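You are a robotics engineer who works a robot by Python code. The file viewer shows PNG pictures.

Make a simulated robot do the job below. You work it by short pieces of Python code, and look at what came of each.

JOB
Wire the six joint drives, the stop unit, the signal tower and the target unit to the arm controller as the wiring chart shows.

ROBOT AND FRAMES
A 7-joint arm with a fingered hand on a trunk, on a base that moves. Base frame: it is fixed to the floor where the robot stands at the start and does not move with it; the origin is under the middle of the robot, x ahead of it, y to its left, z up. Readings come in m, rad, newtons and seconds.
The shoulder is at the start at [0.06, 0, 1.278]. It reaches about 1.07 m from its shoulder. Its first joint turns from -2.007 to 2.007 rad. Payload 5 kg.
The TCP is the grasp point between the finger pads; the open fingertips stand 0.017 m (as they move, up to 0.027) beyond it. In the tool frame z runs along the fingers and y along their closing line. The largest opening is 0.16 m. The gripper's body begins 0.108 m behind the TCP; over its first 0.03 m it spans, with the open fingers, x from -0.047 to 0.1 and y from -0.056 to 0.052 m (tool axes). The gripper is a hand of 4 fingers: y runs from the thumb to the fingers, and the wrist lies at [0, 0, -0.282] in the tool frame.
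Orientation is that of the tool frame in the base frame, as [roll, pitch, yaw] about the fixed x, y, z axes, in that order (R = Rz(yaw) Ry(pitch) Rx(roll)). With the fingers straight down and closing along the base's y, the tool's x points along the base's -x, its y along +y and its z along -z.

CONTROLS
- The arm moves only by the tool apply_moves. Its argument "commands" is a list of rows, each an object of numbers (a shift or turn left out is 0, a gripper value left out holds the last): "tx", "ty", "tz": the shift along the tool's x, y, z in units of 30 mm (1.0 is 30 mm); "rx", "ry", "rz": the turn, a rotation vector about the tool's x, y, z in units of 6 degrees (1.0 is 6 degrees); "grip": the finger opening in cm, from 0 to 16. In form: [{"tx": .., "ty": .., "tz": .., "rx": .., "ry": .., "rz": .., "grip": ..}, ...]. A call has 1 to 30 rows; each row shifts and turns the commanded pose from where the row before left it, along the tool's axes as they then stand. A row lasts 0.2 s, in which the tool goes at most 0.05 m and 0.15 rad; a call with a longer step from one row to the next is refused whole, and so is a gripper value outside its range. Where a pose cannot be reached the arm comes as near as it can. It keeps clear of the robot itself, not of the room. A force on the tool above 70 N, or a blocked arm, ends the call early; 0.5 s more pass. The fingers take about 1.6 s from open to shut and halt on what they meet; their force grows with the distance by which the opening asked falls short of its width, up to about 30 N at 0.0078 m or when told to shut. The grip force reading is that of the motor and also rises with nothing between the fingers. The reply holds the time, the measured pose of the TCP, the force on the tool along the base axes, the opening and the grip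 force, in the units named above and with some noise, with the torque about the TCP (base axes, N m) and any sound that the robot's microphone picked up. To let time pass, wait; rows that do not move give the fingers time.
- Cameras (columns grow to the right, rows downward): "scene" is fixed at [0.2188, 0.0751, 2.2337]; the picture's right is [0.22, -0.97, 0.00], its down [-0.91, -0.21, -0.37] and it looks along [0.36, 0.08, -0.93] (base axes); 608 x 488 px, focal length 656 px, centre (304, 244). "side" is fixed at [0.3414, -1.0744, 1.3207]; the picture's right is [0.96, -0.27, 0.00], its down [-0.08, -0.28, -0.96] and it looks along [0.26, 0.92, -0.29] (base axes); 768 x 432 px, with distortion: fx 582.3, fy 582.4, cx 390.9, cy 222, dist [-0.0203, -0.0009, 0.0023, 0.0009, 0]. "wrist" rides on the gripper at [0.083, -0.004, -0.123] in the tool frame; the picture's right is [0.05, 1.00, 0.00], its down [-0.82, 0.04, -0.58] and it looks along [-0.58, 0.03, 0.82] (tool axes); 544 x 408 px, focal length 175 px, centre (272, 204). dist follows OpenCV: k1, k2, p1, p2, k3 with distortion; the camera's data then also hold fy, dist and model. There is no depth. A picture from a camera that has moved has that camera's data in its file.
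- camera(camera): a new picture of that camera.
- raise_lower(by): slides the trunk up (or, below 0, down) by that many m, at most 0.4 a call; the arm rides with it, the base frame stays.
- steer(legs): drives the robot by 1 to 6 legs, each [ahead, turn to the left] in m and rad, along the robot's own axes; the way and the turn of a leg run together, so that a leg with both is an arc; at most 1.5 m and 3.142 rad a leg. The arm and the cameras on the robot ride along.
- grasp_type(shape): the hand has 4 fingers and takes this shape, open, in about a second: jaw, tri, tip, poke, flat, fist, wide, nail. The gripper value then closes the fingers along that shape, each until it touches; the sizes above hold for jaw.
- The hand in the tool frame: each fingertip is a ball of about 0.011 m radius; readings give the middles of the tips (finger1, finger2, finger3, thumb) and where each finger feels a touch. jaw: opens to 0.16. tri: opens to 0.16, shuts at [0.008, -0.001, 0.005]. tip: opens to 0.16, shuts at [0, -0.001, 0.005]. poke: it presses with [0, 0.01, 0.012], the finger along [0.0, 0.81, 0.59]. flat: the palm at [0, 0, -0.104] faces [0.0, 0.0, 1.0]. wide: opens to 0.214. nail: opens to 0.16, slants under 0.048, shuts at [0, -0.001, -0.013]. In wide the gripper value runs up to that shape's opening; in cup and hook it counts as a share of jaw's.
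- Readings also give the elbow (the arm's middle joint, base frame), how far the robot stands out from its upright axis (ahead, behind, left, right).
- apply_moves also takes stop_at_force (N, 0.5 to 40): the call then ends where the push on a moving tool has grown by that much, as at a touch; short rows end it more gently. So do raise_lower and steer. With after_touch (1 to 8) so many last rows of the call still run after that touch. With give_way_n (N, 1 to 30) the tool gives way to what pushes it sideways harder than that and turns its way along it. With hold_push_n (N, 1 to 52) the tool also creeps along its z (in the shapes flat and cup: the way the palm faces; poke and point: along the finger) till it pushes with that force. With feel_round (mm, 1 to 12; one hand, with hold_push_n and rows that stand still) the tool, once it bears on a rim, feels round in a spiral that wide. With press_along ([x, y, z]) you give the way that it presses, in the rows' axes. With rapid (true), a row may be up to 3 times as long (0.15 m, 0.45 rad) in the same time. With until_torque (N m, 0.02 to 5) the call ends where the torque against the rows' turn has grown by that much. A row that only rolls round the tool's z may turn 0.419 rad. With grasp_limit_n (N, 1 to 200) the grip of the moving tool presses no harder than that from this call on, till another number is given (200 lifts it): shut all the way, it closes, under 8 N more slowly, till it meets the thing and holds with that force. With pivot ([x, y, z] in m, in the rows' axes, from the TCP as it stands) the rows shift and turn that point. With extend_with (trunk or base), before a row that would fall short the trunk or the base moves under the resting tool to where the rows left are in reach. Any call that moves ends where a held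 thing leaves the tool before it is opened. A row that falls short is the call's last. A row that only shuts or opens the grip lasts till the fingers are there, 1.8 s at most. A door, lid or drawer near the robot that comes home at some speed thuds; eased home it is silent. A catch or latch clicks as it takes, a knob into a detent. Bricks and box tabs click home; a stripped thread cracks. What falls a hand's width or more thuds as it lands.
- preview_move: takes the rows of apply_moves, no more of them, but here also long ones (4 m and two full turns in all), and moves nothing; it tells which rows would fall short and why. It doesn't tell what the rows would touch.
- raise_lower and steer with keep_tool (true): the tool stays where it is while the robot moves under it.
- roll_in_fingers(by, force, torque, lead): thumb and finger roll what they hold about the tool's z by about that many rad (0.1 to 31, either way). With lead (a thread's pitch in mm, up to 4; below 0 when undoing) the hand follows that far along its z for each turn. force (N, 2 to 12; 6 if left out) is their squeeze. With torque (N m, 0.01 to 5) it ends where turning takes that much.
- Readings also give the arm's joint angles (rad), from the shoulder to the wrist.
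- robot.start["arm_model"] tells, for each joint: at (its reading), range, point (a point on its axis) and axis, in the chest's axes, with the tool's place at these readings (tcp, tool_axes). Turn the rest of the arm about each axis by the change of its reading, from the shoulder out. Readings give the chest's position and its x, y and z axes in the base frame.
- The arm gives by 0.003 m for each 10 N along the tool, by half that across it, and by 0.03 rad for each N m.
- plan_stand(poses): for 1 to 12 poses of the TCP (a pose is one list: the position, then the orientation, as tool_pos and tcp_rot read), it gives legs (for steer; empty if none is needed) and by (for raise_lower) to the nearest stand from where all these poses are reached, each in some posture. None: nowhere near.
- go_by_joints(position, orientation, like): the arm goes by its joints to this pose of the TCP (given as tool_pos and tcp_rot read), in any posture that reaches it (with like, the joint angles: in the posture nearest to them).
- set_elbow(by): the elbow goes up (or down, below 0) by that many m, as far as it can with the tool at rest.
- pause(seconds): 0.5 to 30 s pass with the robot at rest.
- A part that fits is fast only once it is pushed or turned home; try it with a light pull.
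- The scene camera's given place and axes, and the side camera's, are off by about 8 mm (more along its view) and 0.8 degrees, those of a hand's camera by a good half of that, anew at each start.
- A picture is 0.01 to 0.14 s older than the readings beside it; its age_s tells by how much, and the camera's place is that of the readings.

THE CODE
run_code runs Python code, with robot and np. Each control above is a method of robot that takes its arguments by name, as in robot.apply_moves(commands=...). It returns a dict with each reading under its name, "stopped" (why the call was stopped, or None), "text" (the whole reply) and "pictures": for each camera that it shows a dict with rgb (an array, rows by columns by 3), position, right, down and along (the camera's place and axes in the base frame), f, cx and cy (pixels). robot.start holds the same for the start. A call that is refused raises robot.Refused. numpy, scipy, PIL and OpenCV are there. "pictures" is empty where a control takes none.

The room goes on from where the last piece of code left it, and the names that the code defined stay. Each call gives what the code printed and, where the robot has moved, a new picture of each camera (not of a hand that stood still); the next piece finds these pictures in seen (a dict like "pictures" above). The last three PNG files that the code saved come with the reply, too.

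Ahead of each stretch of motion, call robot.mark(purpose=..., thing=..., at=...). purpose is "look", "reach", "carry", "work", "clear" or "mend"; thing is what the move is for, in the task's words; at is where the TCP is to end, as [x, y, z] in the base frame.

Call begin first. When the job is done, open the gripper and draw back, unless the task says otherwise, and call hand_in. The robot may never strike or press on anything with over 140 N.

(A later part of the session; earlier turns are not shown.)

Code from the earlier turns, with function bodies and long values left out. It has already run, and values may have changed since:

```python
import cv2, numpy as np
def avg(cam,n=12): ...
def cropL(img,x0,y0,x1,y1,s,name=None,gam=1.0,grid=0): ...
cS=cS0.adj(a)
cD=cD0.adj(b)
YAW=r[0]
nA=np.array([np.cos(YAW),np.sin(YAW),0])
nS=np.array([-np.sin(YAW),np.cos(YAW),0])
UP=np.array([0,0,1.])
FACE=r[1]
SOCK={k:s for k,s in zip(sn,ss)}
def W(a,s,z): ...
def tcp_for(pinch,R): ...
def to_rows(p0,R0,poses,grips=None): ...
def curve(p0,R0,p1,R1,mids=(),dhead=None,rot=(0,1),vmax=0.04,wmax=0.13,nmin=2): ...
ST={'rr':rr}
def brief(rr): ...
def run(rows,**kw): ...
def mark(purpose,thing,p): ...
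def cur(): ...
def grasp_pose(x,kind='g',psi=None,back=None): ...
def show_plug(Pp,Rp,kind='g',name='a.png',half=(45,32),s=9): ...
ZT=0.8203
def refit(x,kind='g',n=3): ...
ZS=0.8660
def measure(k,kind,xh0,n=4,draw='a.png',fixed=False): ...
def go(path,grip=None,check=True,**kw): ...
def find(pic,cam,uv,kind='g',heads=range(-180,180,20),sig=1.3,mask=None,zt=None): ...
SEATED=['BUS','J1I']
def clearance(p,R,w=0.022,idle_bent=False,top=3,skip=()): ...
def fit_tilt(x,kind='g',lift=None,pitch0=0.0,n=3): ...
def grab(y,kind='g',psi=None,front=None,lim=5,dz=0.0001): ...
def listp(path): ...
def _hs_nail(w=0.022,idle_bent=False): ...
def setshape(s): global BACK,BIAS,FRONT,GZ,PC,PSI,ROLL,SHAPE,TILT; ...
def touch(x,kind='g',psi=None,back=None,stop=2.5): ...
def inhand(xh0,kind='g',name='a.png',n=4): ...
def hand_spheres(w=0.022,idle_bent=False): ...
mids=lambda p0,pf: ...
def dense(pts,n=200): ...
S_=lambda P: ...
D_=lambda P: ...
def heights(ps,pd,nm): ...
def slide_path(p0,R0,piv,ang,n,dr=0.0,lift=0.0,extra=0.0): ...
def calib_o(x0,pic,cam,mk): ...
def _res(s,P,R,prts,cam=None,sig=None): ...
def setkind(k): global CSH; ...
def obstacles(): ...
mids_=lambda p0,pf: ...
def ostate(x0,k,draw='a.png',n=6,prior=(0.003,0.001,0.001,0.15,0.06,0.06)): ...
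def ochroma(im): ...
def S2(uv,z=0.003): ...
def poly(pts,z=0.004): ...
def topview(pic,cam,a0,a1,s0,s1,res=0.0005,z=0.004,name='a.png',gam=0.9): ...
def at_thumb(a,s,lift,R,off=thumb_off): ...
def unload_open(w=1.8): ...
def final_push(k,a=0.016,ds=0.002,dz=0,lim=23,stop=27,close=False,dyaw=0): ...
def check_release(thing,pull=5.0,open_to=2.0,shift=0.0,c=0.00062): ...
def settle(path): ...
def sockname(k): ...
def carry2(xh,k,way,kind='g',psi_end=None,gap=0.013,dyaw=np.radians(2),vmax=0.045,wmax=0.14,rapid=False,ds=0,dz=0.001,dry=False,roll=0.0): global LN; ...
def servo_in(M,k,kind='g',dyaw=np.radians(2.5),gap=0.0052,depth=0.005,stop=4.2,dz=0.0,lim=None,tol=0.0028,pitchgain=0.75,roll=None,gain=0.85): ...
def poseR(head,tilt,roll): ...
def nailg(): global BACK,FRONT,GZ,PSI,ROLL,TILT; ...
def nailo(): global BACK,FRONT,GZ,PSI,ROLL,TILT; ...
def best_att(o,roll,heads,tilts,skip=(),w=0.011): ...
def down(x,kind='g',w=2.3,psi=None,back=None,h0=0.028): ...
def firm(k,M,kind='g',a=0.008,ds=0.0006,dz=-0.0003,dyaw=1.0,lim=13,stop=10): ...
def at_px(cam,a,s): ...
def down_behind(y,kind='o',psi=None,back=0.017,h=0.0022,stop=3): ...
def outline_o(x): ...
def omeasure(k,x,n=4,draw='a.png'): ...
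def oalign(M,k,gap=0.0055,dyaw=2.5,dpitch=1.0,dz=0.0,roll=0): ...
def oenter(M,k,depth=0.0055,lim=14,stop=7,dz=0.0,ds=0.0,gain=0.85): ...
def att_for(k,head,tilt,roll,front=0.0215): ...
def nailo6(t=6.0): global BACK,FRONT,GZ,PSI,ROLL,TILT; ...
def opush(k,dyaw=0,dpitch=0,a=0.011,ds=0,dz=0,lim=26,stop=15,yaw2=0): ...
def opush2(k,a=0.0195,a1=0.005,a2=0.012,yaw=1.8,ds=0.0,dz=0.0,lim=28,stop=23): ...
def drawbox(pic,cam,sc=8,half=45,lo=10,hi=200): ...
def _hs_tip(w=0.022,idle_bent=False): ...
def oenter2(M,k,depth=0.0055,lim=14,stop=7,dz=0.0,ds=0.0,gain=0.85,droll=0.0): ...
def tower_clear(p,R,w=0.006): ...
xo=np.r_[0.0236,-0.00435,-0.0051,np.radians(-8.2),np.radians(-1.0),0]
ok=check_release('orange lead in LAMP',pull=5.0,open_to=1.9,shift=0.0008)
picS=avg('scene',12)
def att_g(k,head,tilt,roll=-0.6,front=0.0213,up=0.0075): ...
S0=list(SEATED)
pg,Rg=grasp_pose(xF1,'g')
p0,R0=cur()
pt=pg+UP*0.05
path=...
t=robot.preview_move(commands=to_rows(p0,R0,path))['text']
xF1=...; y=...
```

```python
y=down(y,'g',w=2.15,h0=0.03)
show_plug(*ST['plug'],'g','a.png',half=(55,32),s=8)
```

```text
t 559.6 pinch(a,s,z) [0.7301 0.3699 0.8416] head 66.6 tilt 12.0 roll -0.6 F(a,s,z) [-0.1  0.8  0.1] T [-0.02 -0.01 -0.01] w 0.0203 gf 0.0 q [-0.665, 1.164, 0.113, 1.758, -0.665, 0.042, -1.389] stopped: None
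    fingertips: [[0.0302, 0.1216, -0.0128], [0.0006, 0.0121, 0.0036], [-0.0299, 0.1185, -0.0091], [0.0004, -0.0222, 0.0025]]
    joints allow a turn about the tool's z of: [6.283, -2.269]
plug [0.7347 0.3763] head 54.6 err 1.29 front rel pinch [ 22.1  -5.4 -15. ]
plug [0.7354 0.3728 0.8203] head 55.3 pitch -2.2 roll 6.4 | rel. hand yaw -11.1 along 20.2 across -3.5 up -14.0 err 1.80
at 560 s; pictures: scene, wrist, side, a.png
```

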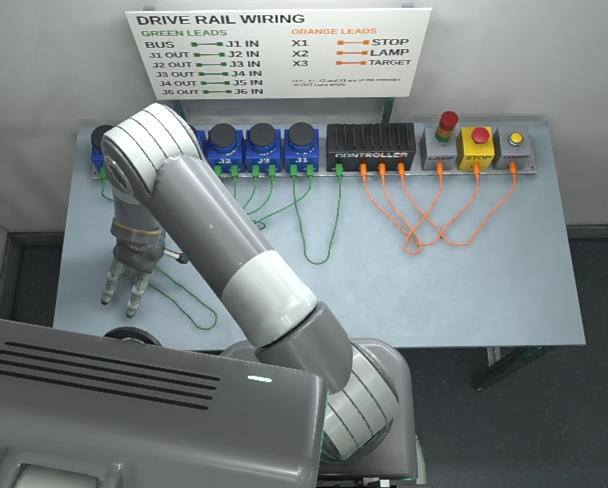

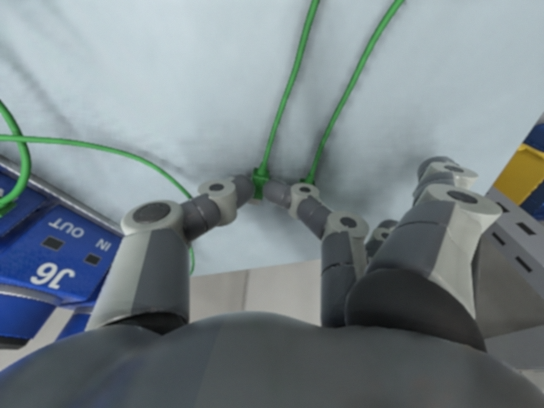

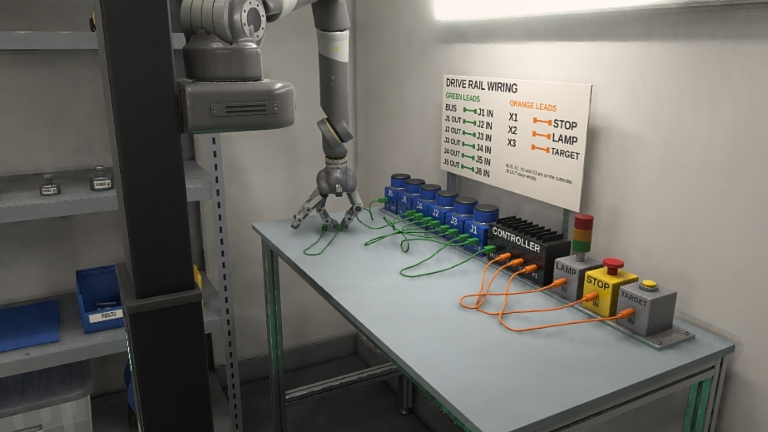

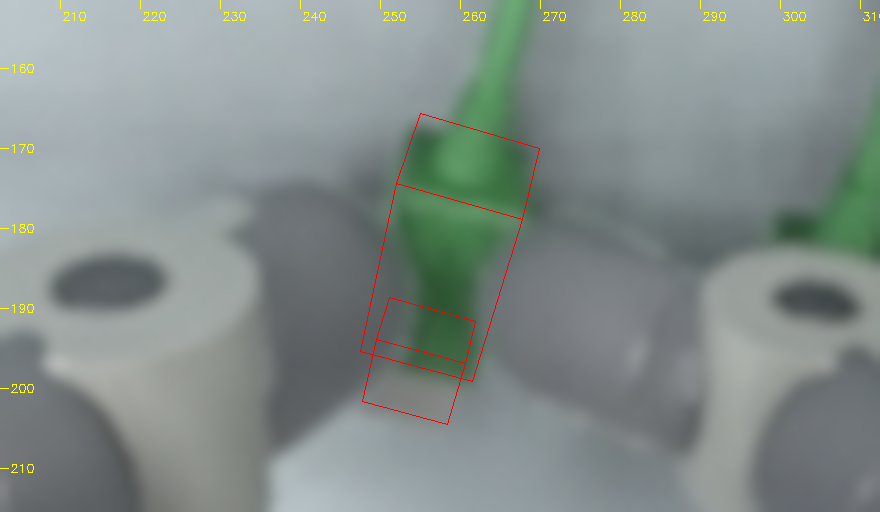

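```python
rr=run([dict(grip=2.3),dict()])
xF1=np.r_[W(0.7325,0.3759,ZT)[:2],YAW+np.radians(53.3)]
xF1,_=refit(xF1,'g');y,xh=fit_tilt(xF1,'g');show_plug(*ST['plug'],'g','a.png',half=(55,32),s=8)
```

```text
t 560.4 pinch(a,s,z) [0.7302 0.3702 0.8413] head 66.6 tilt 12.0 roll -0.6 F(a,s,z) [-0.8 -0.9  0.4] T [ 0.01 -0.01 -0.01] w 0.024 gf 0.1 q [-0.665, 1.164, 0.113, 1.756, -0.665, 0.04, -1.389] stopped: None
    mean force: [-0.14, 0.02, -0.15]
    fingertips: [[0.0302, 0.1243, -0.014], [0.0005, 0.0217, 0.006], [-0.0308, 0.122, -0.0123], [-0.0003, -0.0243, 0.004]]
    joints allow a turn about the tool's z of: [6.283, -2.269]
plug [0.7365 0.3743] head 54.1 err 1.37 front rel pinch [ 20.7  -7.9 -14.7]
plug [0.7365 0.3742 0.8203] head 53.5 pitch 0.9 roll 0.4 | rel. hand yaw -12.9 along 21.8 across -3.3 up -14.2 err 1.06
at 560 s; pictures: scene, wrist, side, a.png
```

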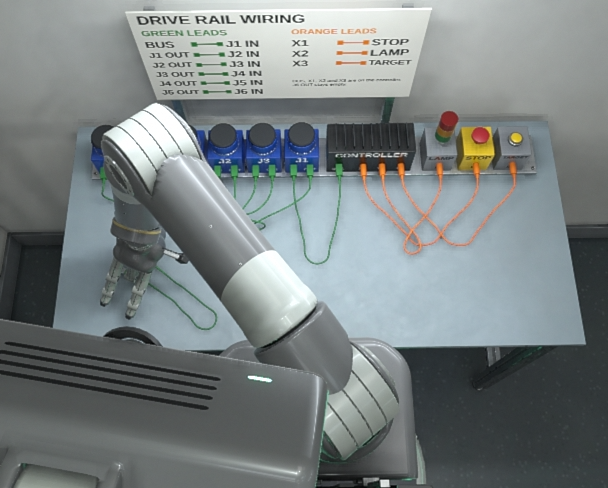

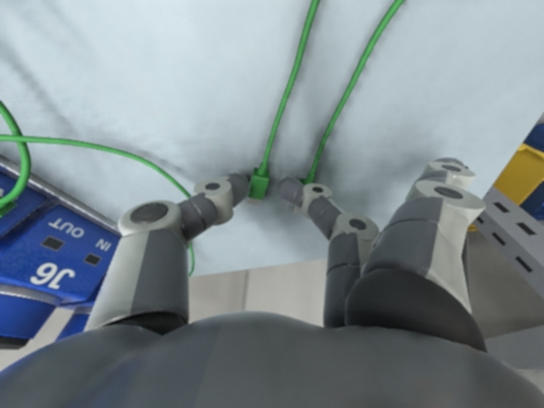

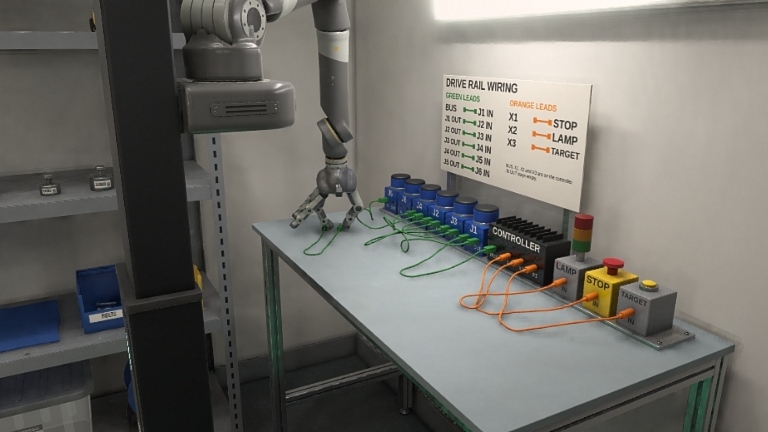

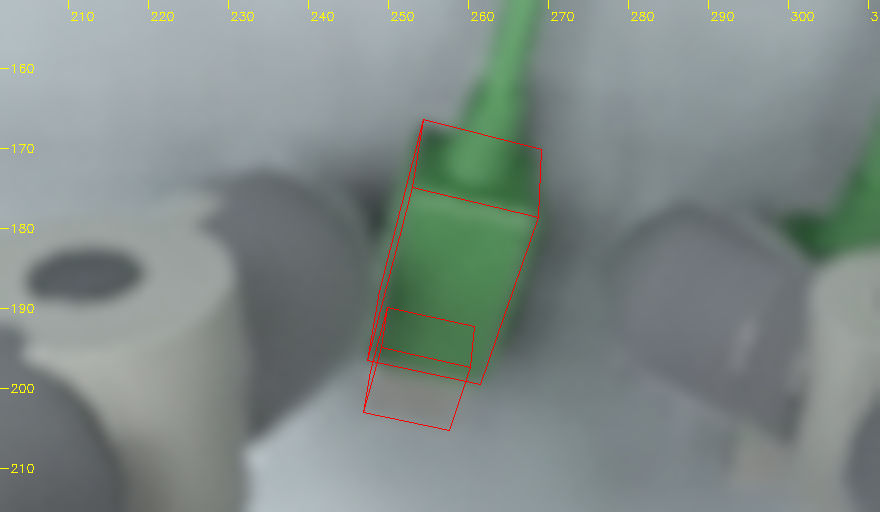

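```python
y[3]=0
xh0=grab(y,'g',lim=5)
xh=inhand(xh0,'g');picG=ST['pic']
```

```text
t 562.1 pinch(a,s,z) [0.7334 0.3686 0.8349] head 66.6 tilt 12.0 roll -0.6 F(a,s,z) [ 0.3 -0.1  0.9] T [-0.    0.03 -0.04] w 0.0244 gf 0.0 q [-0.658, 1.18, 0.113, 1.744, -0.67, 0.038, -1.393] stopped: stopped in row 6: the force on the tool changed by as much as was asked; the commanded pose now lies on the row's line, as far along as the tool got
    fingertips: [[0.0302, 0.1243, -0.014], [0.0005, 0.0217, 0.006], [-0.0298, 0.1162, -0.0068], [-0.0003, -0.0243, 0.004]]
    touch: [-, [0.0064, 0.0212, 0.0184], -, -]
    joints allow a turn about the tool's z of: [6.283, -2.269]
    stopped in row 6: the force on the tool changed by as much as was asked; the commanded pose now lies on the row's line, as far along as the tool got
plug [0.7366 0.3736 0.8198] head 53.3 pitch 3.3 roll -2.6 | rel. hand yaw -13.3 along 21.0 across 0.5 up -7.1 err 0.77
t 563.2 pinch(a,s,z) [0.7303 0.3684 0.8359] head 67.0 tilt 12.1 roll -0.8 F(a,s,z) [ 0.8 -0.2  1.8] T [-0.03 -0.01 -0.02] w 0.0123 gf 5.0 q [-0.658, 1.178, 0.115, 1.745, -0.674, 0.038, -1.396] stopped: None
    mean force: [0.26, -0.04, 1.44]
    fingertips: [[0.0302, 0.1243, -0.014], [0.0001, 0.0177, 0.0072], [-0.0308, 0.123, -0.0134], [-0.0001, -0.0187, 0.0038]]
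    touch: [-, [0.0032, 0.0102, 0.0093], -, [0.0013, -0.0136, 0.0122]]
    joints allow a turn about the tool's z of: [6.283, -2.269]
in hand fwd 21.0 left -4.8 up -7.7 mm, yaw -12.3 pitch 1.3 roll 1.1 tip [32.7 -7.3 -7.5] err 1.04
at 563 s; pictures: scene, wrist, side, a.png
```

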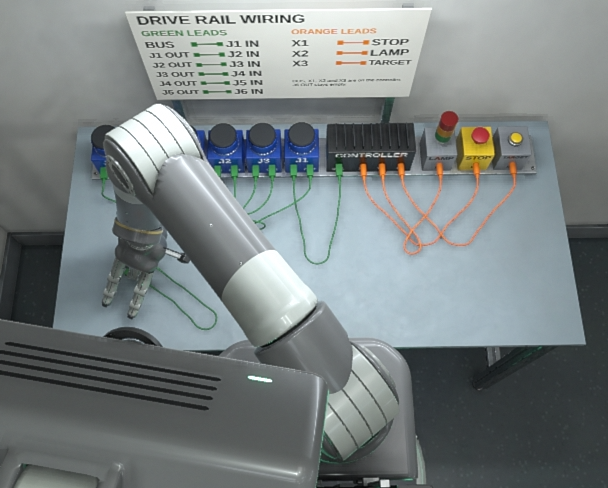

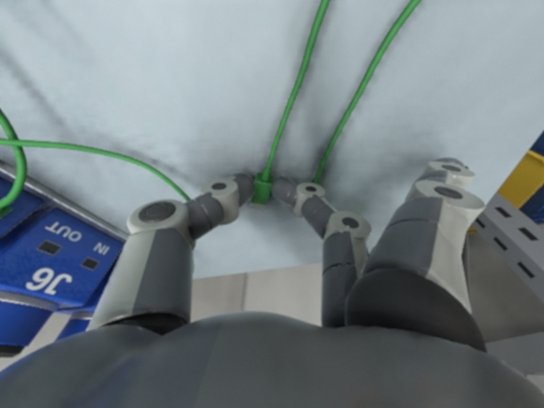

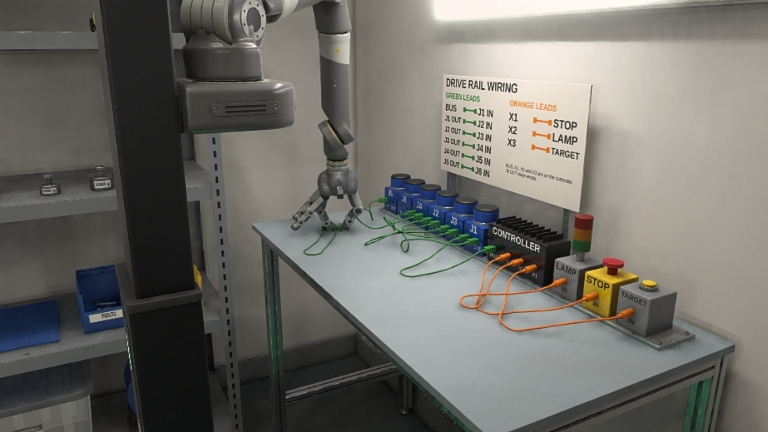

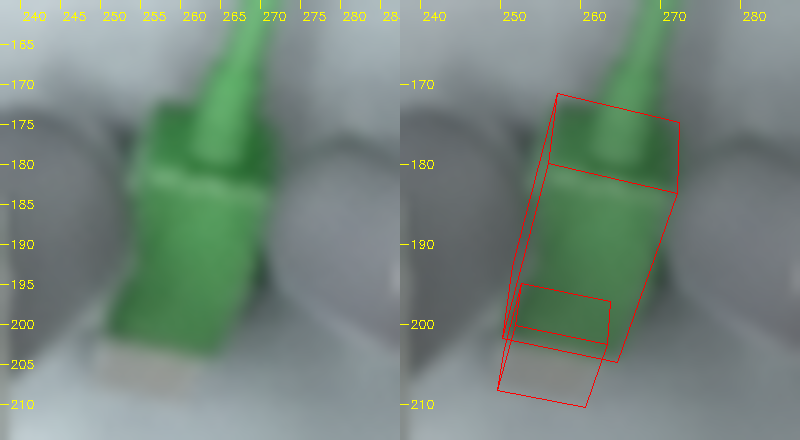

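```python
xh=np.r_[xh[:3],xh[3],0.0,0.0]
way=[(0.737,0.370,0.880,63),(0.795,0.378,0.922,41),(0.862,0.385,0.918,19),(0.891,0.386,0.893,None)]
M=carry2(xh,'J6I',way,'g',psi_end=np.radians(11.5),gap=0.012,dyaw=np.radians(2.5),dz=0.001,vmax=0.03,wmax=0.11,roll=2.0)
```

```text
15 rows, clearance (11.9, 'idle_front', 'plug J5I')
t 566.7 pinch(a,s,z) [0.9036 0.3852 0.8731] head 13.9 tilt 12.4 roll 1.6 F(a,s,z) [ 0.2  0.1 -0.2] T [-0.01 -0.02 -0.04] w 0.0122 gf 2.8 q [-0.621, 1.265, 0.063, 1.278, -0.417, 0.466, -1.031] stopped: None
    fingertips: [[0.0303, 0.1094, -0.0024], [0.0005, 0.0162, 0.0058], [-0.0302, 0.1087, -0.0028], [-0.0001, -0.0187, 0.0038]]
    touch: [-, [0.0014, 0.0069, 0.0063], -, [-0.0015, -0.0081, 0.0064]]
    joints allow a turn about the tool's z of: [5.061, -2.269]
hand fwd 20.9 left -4.0 up -8.4 mm, yaw -9.2 pitch -1.6 roll -0.2 tip [32.7 -5.9 -8.7] 0.84
sock d [0.26 0.12] +- [0.03 0.03] 0.87 | socket - tip (a,s,z) mm [11.52 -1.74  0.74] plug yaw 4.7 pitch -1.4 roll 1.4 idle gap 33.0 thumb gap 27.9
at 567 s; pictures: scene, wrist, side, a.png
```

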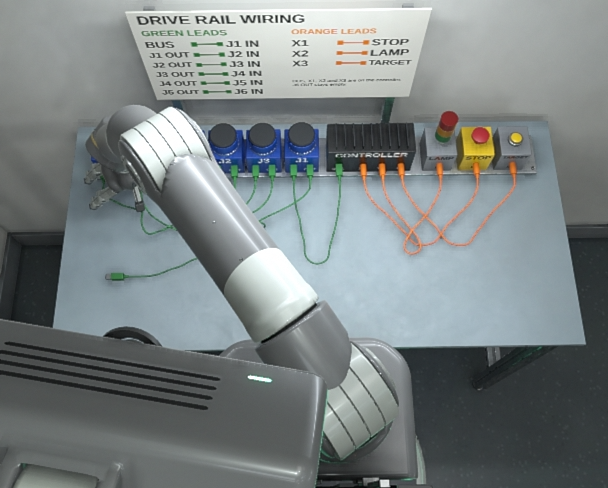

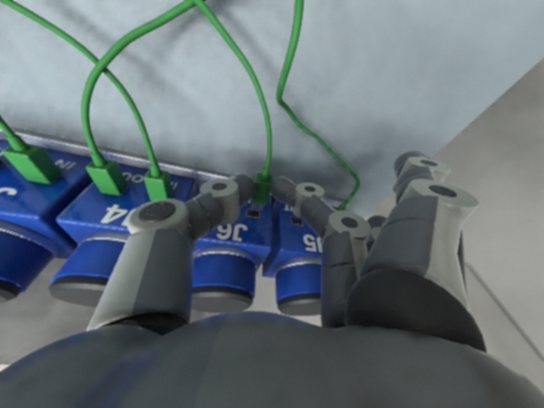

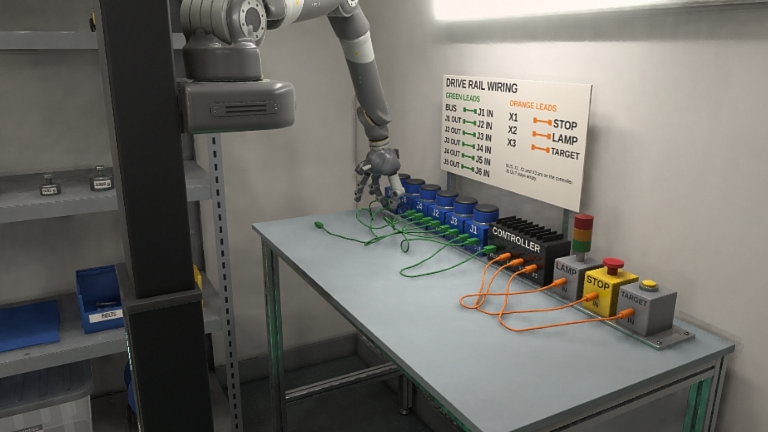

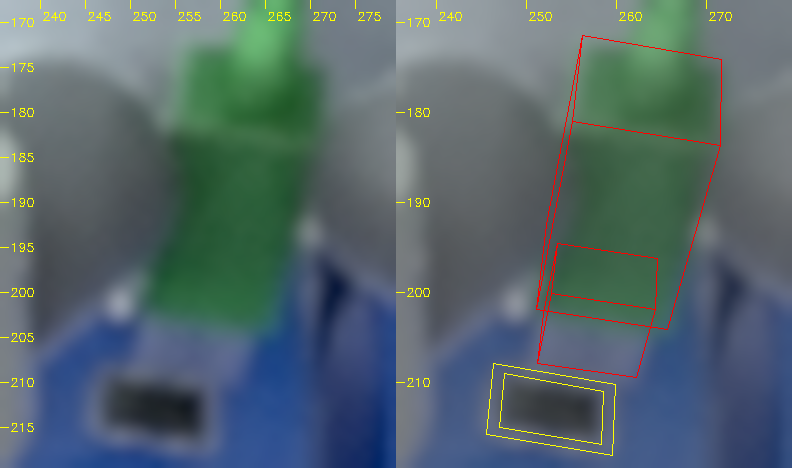

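```python
M2=servo_in(M,'J6I','g',dyaw=np.radians(2.8),dz=0.0002,depth=0.004,stop=4.5,lim=6.5,roll=2.0)
```

```text
t 567.9 pinch(a,s,z) [0.9091 0.3838 0.8744] head 12.1 tilt 13.4 roll 2.2 F(a,s,z) [ 0.4 -0.4 -0.7] T [-0.02  0.   -0.01] w 0.0122 gf 3.0 q [-0.623, 1.264, 0.051, 1.283, -0.403, 0.436, -0.995] stopped: None
    fingertips: [[0.0301, 0.1102, -0.0047], [0.0005, 0.0162, 0.0058], [-0.0301, 0.1093, -0.0039], [-0.0001, -0.0187, 0.0038]]
    touch: [-, [0.0008, 0.0072, 0.0066], -, [-0.0009, -0.0072, 0.0061]]
    joints allow a turn about the tool's z of: [5.061, -2.443]
hand fwd 20.6 left -3.9 up -8.4 mm, yaw -9.3 pitch -2.6 roll 0.7 tip [32.5 -5.9 -9. ] 0.93
sock d [-0.58  1.19] +- [0.07 0.1 ] 1.06 | socket - tip (a,s,z) mm [ 5.6  -0.24  0.67] plug yaw 2.8 pitch -1.4 roll 3.2 idle gap 24.4 thumb gap 22.5
t 569.8 pinch(a,s,z) [0.915  0.3852 0.8734] head 12.2 tilt 13.3 roll 2.2 F(a,s,z) [-3.1 -1.6  1.1] T [-0.01 -0.03 -0.03] w 0.0122 gf 6.9 q [-0.611, 1.276, 0.059, 1.251, -0.408, 0.463, -1.016] stopped: None
    fingertips: [[0.0303, 0.1051, -0.0009], [0.0, 0.0147, 0.0049], [-0.0295, 0.1052, -0.0013], [-0.0001, -0.0187, 0.0038]]
    touch: [-, [0.001, 0.0071, 0.0049], -, [-0.0016, -0.0076, 0.0058]]
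    joints allow a turn about the tool's z of: [5.061, -2.269]
hand fwd 19.2 left -4.1 up -8.4 mm, yaw -9.0 pitch -3.1 roll -1.2 tip [31.1 -5.9 -9.1] 0.89
sock d [-0.55 -0.05] +- [0.17 0.25] 0.74 | socket - tip (a,s,z) mm [ 0.01 -0.12  0.15] plug yaw 3.2 pitch -2.0 roll 1.3 idle gap 16.5 thumb gap 15.5
at 570 s; pictures: scene, wrist, side, b.png
```

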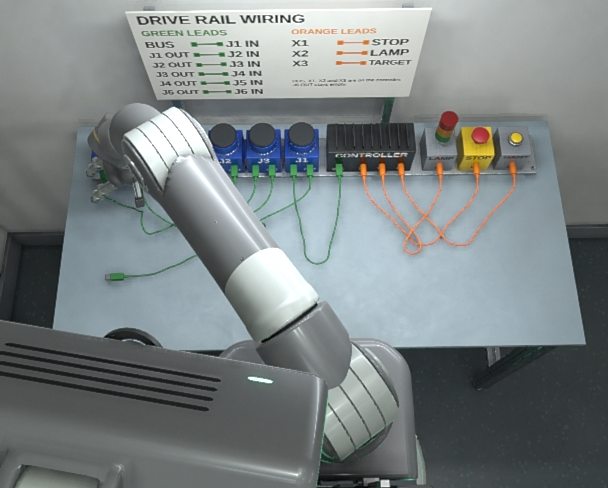

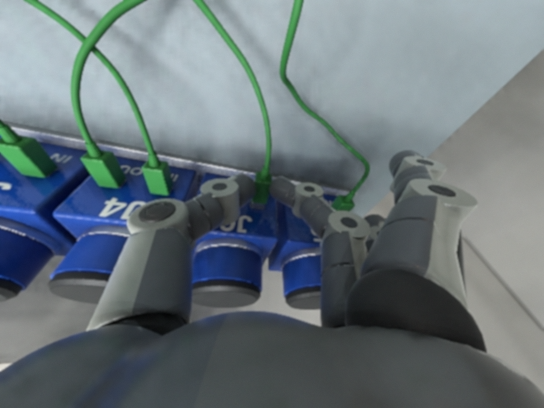

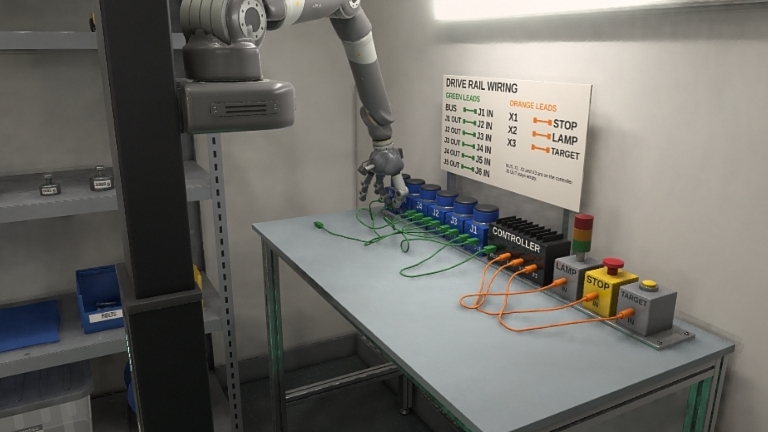

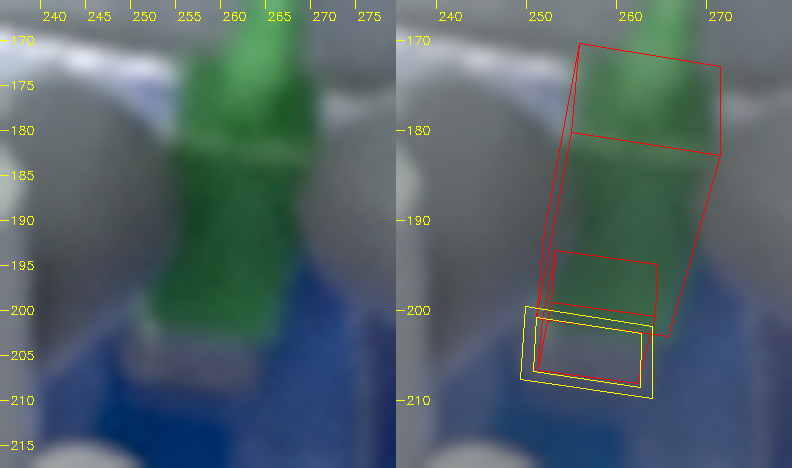

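```python
M3=firm('J6I',M2,'g',a=0.008,ds=0.0,dz=0.0,dyaw=0.5,lim=14,stop=9)
```

```text
t 571.4 pinch(a,s,z) [0.922  0.3846 0.8745] head 12.5 tilt 13.3 roll 2.2 F(a,s,z) [-8.8 -2.3  2.3] T [-0.07  0.01 -0.06] w 0.0121 gf 13.5 q [-0.606, 1.288, 0.063, 1.229, -0.414, 0.478, -1.031] stopped: None
    fingertips: [[0.0299, 0.0952, 0.0036], [0.0, 0.0147, 0.0049], [-0.0307, 0.0946, 0.0054], [-0.0002, -0.0183, 0.0035]]
    touch: [-, [0.0015, 0.0073, 0.0046], -, [-0.0014, -0.0075, 0.0052]]
    joints allow a turn about the tool's z of: [5.061, -2.269]
hand fwd 19.3 left -3.6 up -8.6 mm, yaw -8.7 pitch -3.3 roll -1.4 tip [31.2 -5.4 -9.3] 0.75
sock d [-0.46  1.8 ] +- [0.49 0.82] 0.57 | socket - tip (a,s,z) mm [-5.79  0.08  1.7 ] plug yaw 3.8 pitch -2.3 roll 0.7 idle gap 6.4 thumb gap 9.7
depth 5.8 [(1.6, 'idle_front', 'plug J5I'), (6.0, 'idle_front', 'relief J5I'), (7.0, 'idle_front', 'J5')]
at 571 s; pictures: scene, wrist, side, b.png
```

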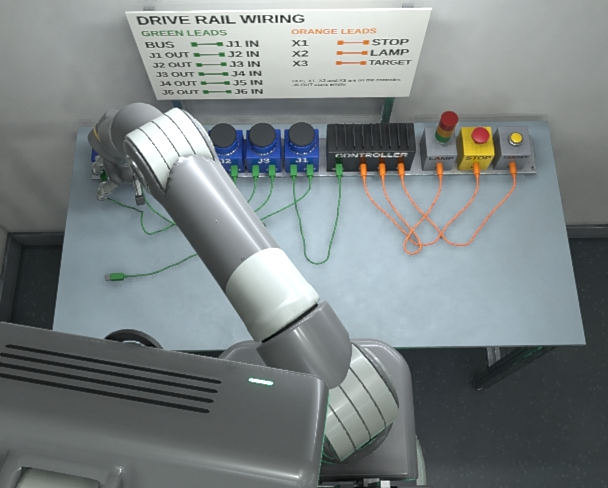

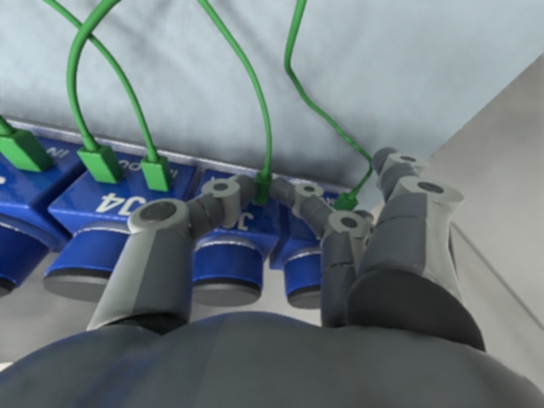

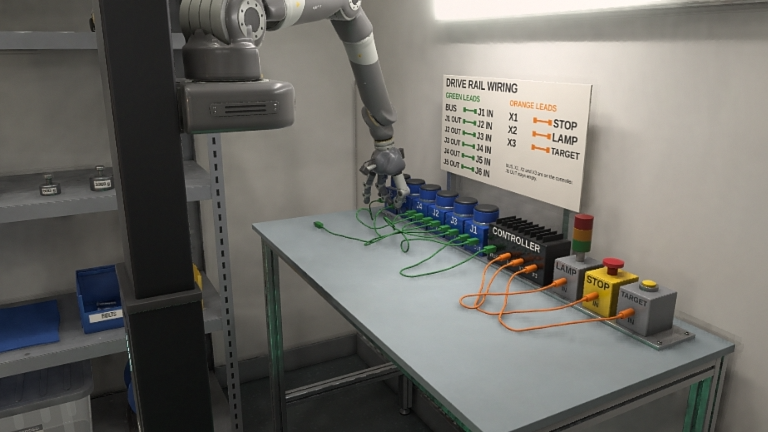

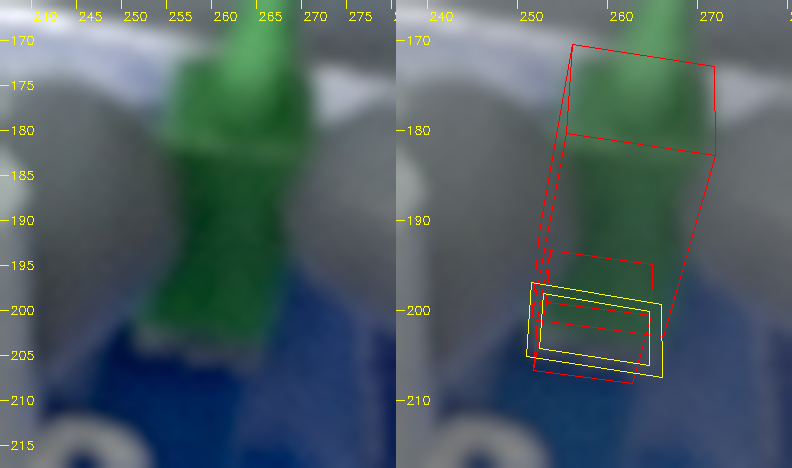

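```python
p0,R0=cur();print(clearance(ST['p']+nA*0.0057,ST['R'],w=0.0105,idle_bent=True,top=4))
rr=final_push('J6I',a=0.0138,ds=0.0003,dz=0.0003,lim=24,stop=19,dyaw=0.3)
M4=measure('J6I','g',M3['x'],n=2,draw='b.png')
```

```text
[(1.3, 'idle_front', 'J5'), (1.6, 'idle_front', 'plug J5I'), (2.6, 'thumbk1', 'J6'), (6.0, 'idle_front', 'relief J5I')]
t 573.8 pinch(a,s,z) [0.927  0.3844 0.8743] head 12.2 tilt 12.8 roll 2.1 F(a,s,z) [-23.7  -2.9   3.2] T [-0.05  0.13 -0.18] w 0.0121 gf 23.9 q [-0.592, 1.306, 0.075, 1.185, -0.419, 0.518, -1.059] stopped: None
    fingertips: [[0.0299, 0.0952, 0.0036], [0.0, 0.0147, 0.0049], [-0.0307, 0.0946, 0.0054], [0.0006, -0.0171, 0.0036]]
    touch: [-, [0.0003, 0.008, 0.0052], -, [-0.0013, -0.0085, 0.0045]]
    joints allow a turn about the tool's z of: [5.061, -2.269]
    heard: snap
heard snap
hand fwd 19.2 left -3.4 up -9.3 mm, yaw -9.1 pitch -5.7 roll -2.3 tip [ 31.   -5.2 -10.5] 0.95
sock d [0.93 4.14] +- [0.57 0.73] 0.73 | socket - tip (a,s,z) mm [-10.3    1.25   6.16] plug yaw 3.1 pitch -5.3 roll -0.2 idle gap 1.0 thumb gap 6.0
at 574 s; pictures: scene, wrist, side, b.png
```

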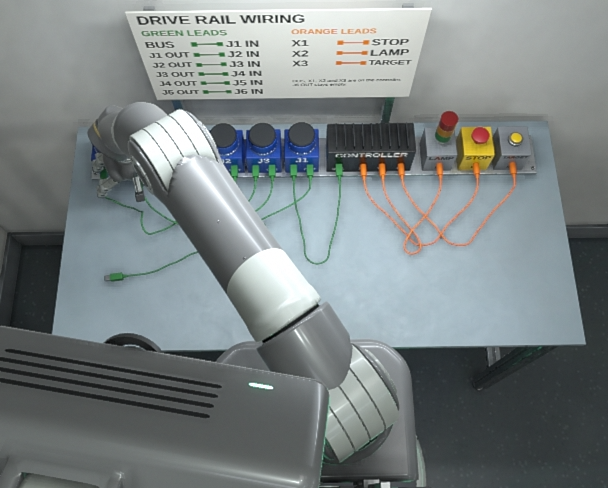

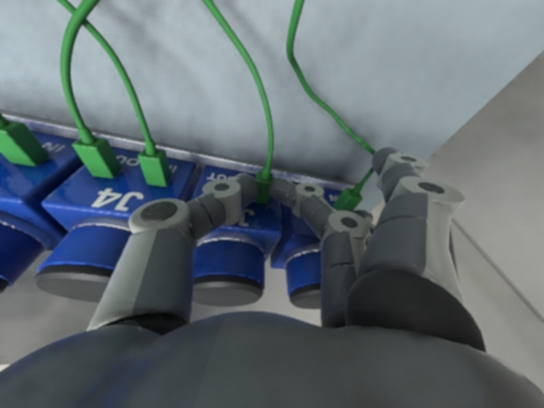

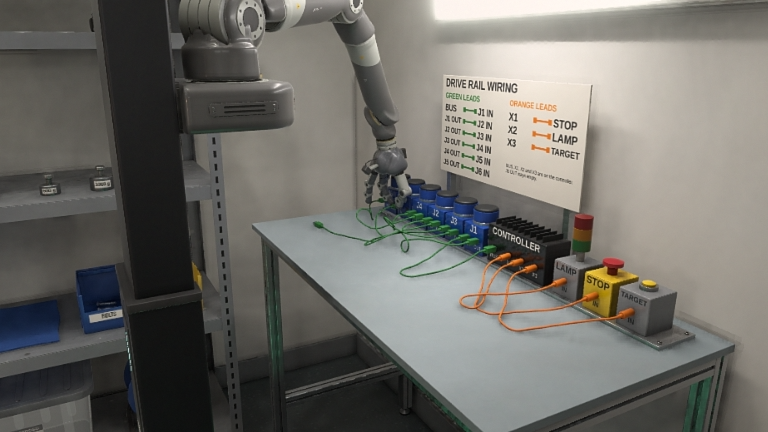

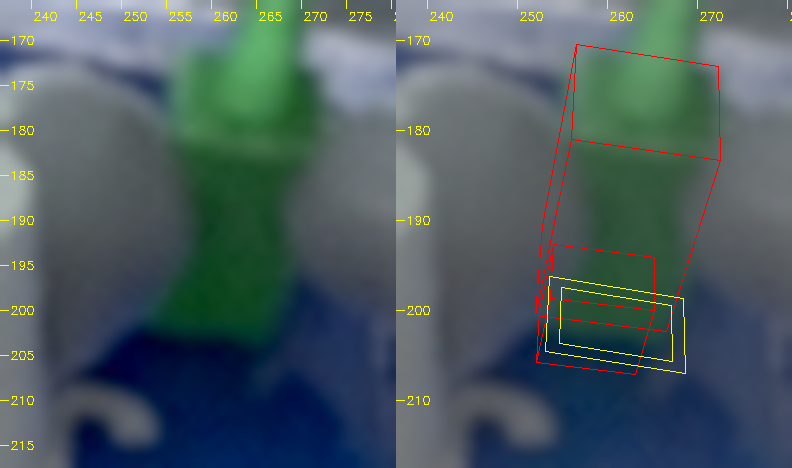

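```python
ok=check_release('green lead in J6 IN',pull=5.5,open_to=1.8,shift=-0.0003,c=0.00058)
if ok: SEATED.append('J6I')
picS=avg('scene',12);picD=avg('side',12)
xF2=find(picS,cS,(117,276),'g',heads=(80,90,100))
topview(picS,cS,0.60,0.95,0.18,0.54,res=0.0005,name='a.png')
cropL(picD['rgb'],305,190,425,255,8,'b.png')
```

```text
t 574.7 pinch(a,s,z) [0.9254 0.3824 0.8745] head 12.7 tilt 13.9 roll 2.1 F(a,s,z) [ 3.1  1.9 -2. ] T [-0.02 -0.04 -0.01] w 0.0113 gf 24.2 q [-0.606, 1.286, 0.059, 1.23, -0.419, 0.469, -1.028] stopped: None
    fingertips: [[0.0299, 0.0952, 0.0036], [0.0, 0.0147, 0.0049], [-0.0307, 0.0946, 0.0054], [0.0006, -0.0171, 0.0036]]
    touch: [-, [0.0008, 0.0078, 0.0043], -, [-0.0011, -0.0078, 0.0068]]
    joints allow a turn about the tool's z of: [5.061, -2.269]
pull 3.1 N, moved 1.2 mm
t 576.0 pinch(a,s,z) [0.9222 0.3845 0.8751] head 13.0 tilt 13.8 roll 2.0 F(a,s,z) [-0.   0.8  0.5] T [-0.02 -0.01  0.  ] w 0.0178 gf 0.1 q [-0.606, 1.283, 0.061, 1.236, -0.419, 0.468, -1.03] stopped: None
    fingertips: [[0.0296, 0.096, 0.0024], [0.0009, 0.0183, 0.0068], [-0.0295, 0.0958, 0.0038], [0.0, -0.0202, 0.003]]
    joints allow a turn about the tool's z of: [5.061, -2.269]
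found [0.6925 0.4337] head 100.3 err 0.48
at 576 s; pictures: scene, wrist, side, a.png, b.png
```

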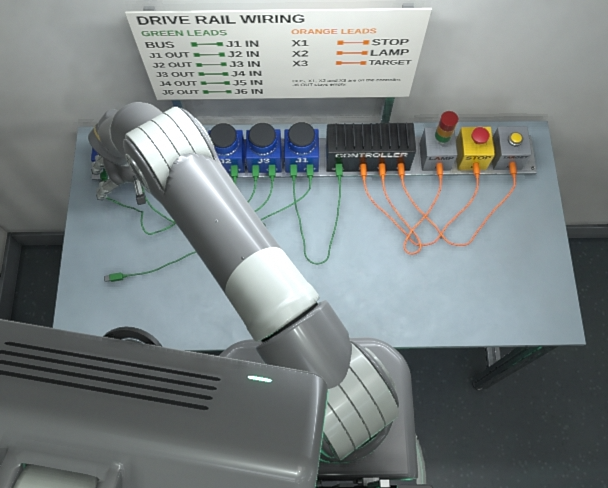

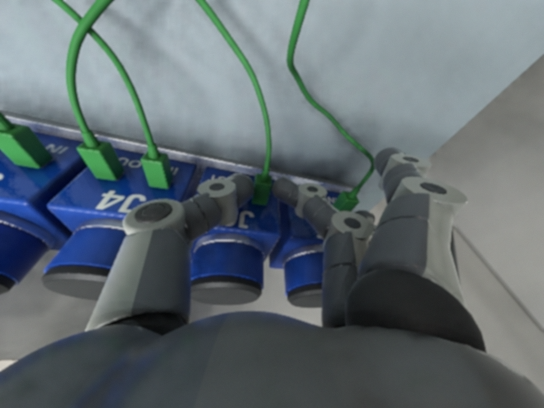

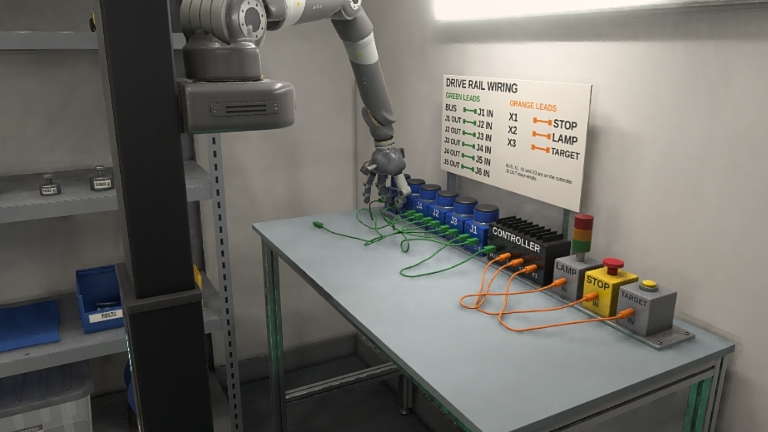

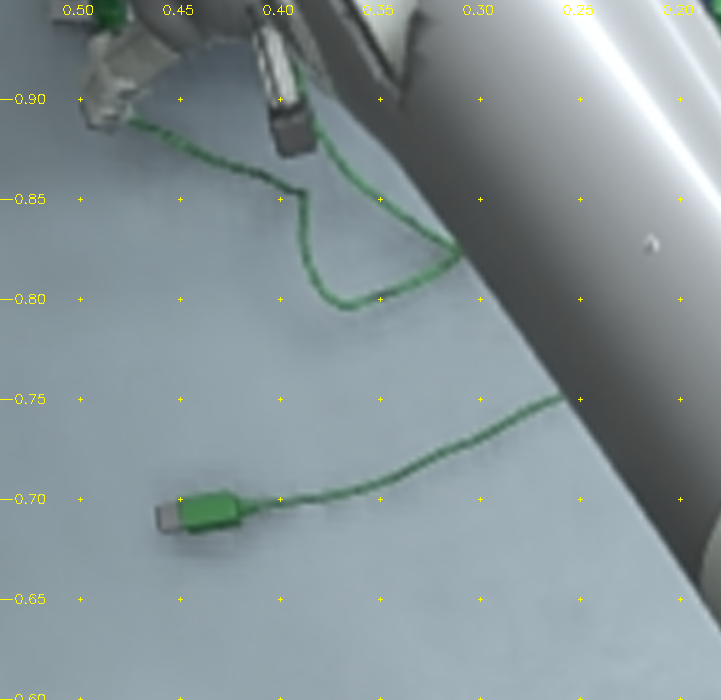

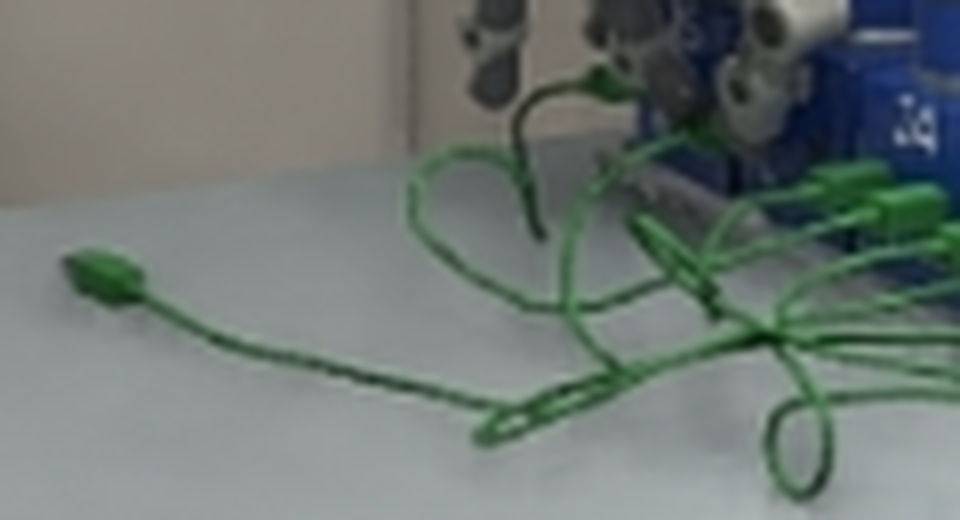

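```python
xF2d=find(picD,cD,(318,224.5),'g',heads=(90,100))
pg,Rg=grasp_pose(xF2,'g');p0,R0=cur();pt=pg+UP*0.035
path=curve(p0,R0,pt,Rg,mids=[p0+UP*0.075-nA*0.03,p0+UP*0.085-nA*0.12+nS*0.01,pt+UP*0.065],rot=(0.17,0.97),vmax=0.044,wmax=0.14)
listp(path);print([clearance(*q,w=0.018,idle_bent=True,top=1) for q in path[:6]]);t=robot.preview_move(commands=to_rows(p0,R0,path))['text'];print(t)
if t.startswith('every'):
    mark('reach','green lead for J5 OUT',pg)
    rr=go(path,grip=2.3)
    xF2,_=refit(xF2,'g');y,xh=fit_tilt(xF2,'g');show_plug(*ST['plug'],'g','a.png',half=(55,32),s=8)
```

```text
found [0.6918 0.4301] head 105.0 err 0.87
[[  0.914   0.384   0.89   12.675]
 [  0.892   0.385   0.916  12.732]
 [  0.877   0.387   0.925  20.491]
 [  0.861   0.39    0.932  28.251]
 [  0.843   0.393   0.937  36.011]
 [  0.824   0.396   0.94   43.771]
 [  0.805   0.4     0.941  51.532]
 [  0.786   0.403   0.94   59.294]
 [  0.767   0.408   0.936  67.056]
 [  0.75    0.412   0.931  74.818]
 [  0.733   0.416   0.924  82.581]
 [  0.719   0.419   0.915  90.344]
 [  0.708   0.422   0.905  98.108]
 [  0.699   0.425   0.893 105.872]
 [  0.695   0.426   0.881 112.084]
 [  0.694   0.426   0.87  113.802]]
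[[(11.9, 'finger', 'plug J6I')], [(35.8, 'thumbnail', 'plug J6I')], [(48.3, 'thumbnail', 'plug J6I')], [(59.5, 'thumbnail', 'relief J6I')], [(71.9, 'thumbnail', 'relief J6I')], [(85.3, 'thumbnail', 'relief J6I')]]
every row is in reach
fingertips at the last pose, as now bent (base frame): [[0.519, 0.494, 0.866], [0.562, 0.565, 0.87], [0.483, 0.54, 0.877], [0.593, 0.588, 0.873]]
t 579.8 pinch(a,s,z) [0.6939 0.4249 0.871 ] head 114.0 tilt 12.2 roll -0.6 F(a,s,z) [ 0.5 -0.   0.6] T [-0.06 -0.06 -0.01] w 0.023 gf 0.0 q [-0.4, 1.237, 0.529, 1.644, -0.972, 0.447, -2.283] stopped: None
    fingertips: [[0.0294, 0.1234, -0.0129], [0.0, 0.0218, 0.0063], [-0.0298, 0.118, -0.0087], [0.0006, -0.024, 0.0037]]
    joints allow a turn about the tool's z of: [6.283, -0.873]
plug [0.6921 0.4326] head 98.4 err 0.94 front rel pinch [ 21.8  -4.8 -44.8]
plug [0.6921 0.4315 0.8203] head 98.5 pitch 1.2 roll 1.1 | rel. hand yaw -15.5 along 21.1 across 1.3 up -44.1 err 0.46
at 580 s; pictures: scene, wrist, side, a.png
```

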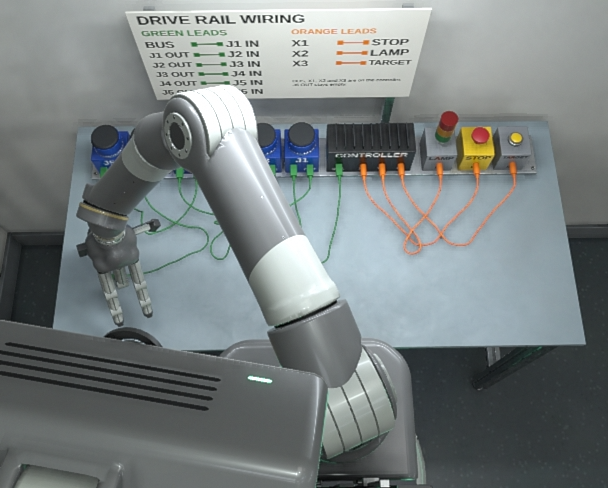

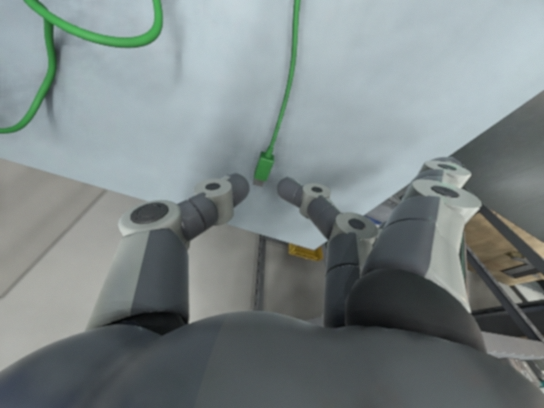

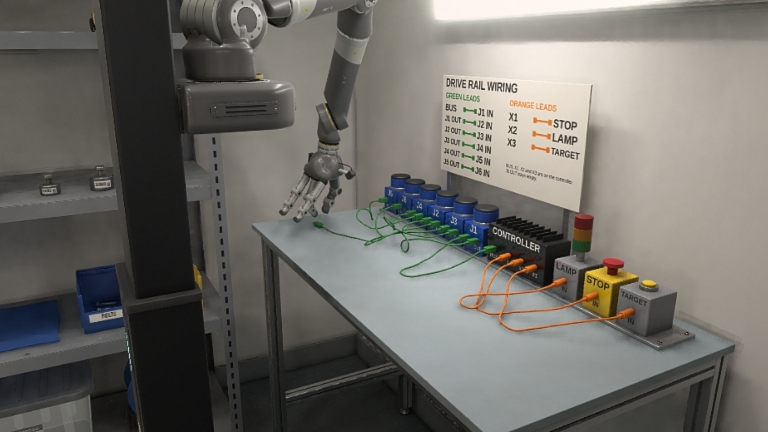

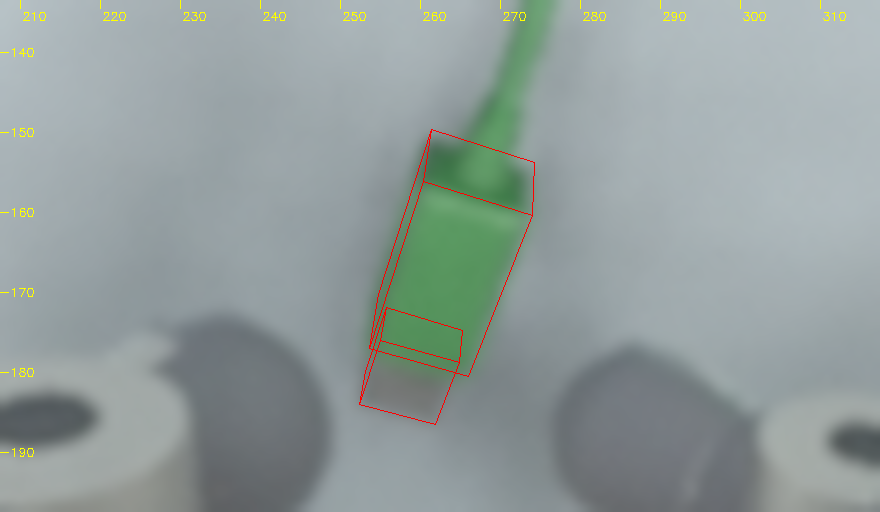

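```python
y=down(y,'g',w=2.3)
y[3]=0
xh0=grab(y,'g',front=0.0217,lim=5)
xh=inhand(xh0,'g');picG=ST['pic']
```

```text
t 581.3 pinch(a,s,z) [0.6946 0.4235 0.8387] head 112.1 tilt 12.1 roll -0.3 F(a,s,z) [ 0.1 -0.1  0.1] T [ 0.03 -0.01  0.04] w 0.023 gf 0.0 q [-0.429, 1.302, 0.492, 1.597, -0.974, 0.407, -2.236] stopped: None
    fingertips: [[0.0294, 0.1234, -0.0129], [0.0, 0.0218, 0.0063], [-0.0305, 0.1237, -0.0153], [0.0006, -0.024, 0.0037]]
    joints allow a turn about the tool's z of: [6.283, -0.873]
plug [0.693  0.4325] head 98.0 err 1.09 front rel pinch [ 22.3  -5.8 -12.6]
plug [0.6926 0.4313 0.8203] head 98.2 pitch 2.3 roll -0.9 | rel. hand yaw -13.9 along 21.9 across 0.3 up -11.4 err 0.56
t 583.2 pinch(a,s,z) [0.6943 0.425  0.8346] head 111.6 tilt 11.9 roll -0.8 F(a,s,z) [-0.1 -0.5  0.1] T [-0.02 -0.01 -0.01] w 0.0242 gf 0.0 q [-0.447, 1.302, 0.475, 1.595, -0.976, 0.387, -2.204] stopped: stopped in row 7: the force on the tool changed by as much as was asked; the commanded pose now lies on the row's line, as far along as the tool got
    fingertips: [[0.0294, 0.1234, -0.0129], [0.0, 0.0218, 0.0063], [-0.0305, 0.1237, -0.0153], [0.0006, -0.024, 0.0037]]
    touch: [-, [0.0056, 0.02, 0.0178], -, -]
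    joints allow a turn about the tool's z of: [6.283, -0.873]
    stopped in row 7: the force on the tool changed by as much as was asked; the commanded pose now lies on the row's line, as far along as the tool got
plug [0.6922 0.433  0.8202] head 97.8 pitch 2.0 roll -0.1 | rel. hand yaw -13.9 along 21.9 across 0.4 up -8.0 err 0.65
t 584.2 pinch(a,s,z) [0.6935 0.4252 0.8348] head 111.2 tilt 11.9 roll -0.8 F(a,s,z) [-1.5  0.4  1.5] T [-0.02 -0.03 -0.01] w 0.0118 gf 5.5 q [-0.452, 1.299, 0.469, 1.6, -0.974, 0.38, -2.189] stopped: None
    mean force: [0.16, 0.44, 1.26]
    fingertips: [[0.0294, 0.1234, -0.0129], [0.0, 0.0175, 0.0073], [-0.0305, 0.1237, -0.0153], [0.0011, -0.0193, 0.0046]]
    touch: [-, [0.0028, 0.0098, 0.0109], -, [0.0011, -0.0135, 0.0108]]
    joints allow a turn about the tool's z of: [6.283, -0.873]
in hand fwd 20.4 left -4.0 up -8.0 mm, yaw -10.9 pitch 1.5 roll -0.5 tip [32.2 -6.2 -7.7] err 0.89
at 584 s; pictures: scene, wrist, side, a.png
```

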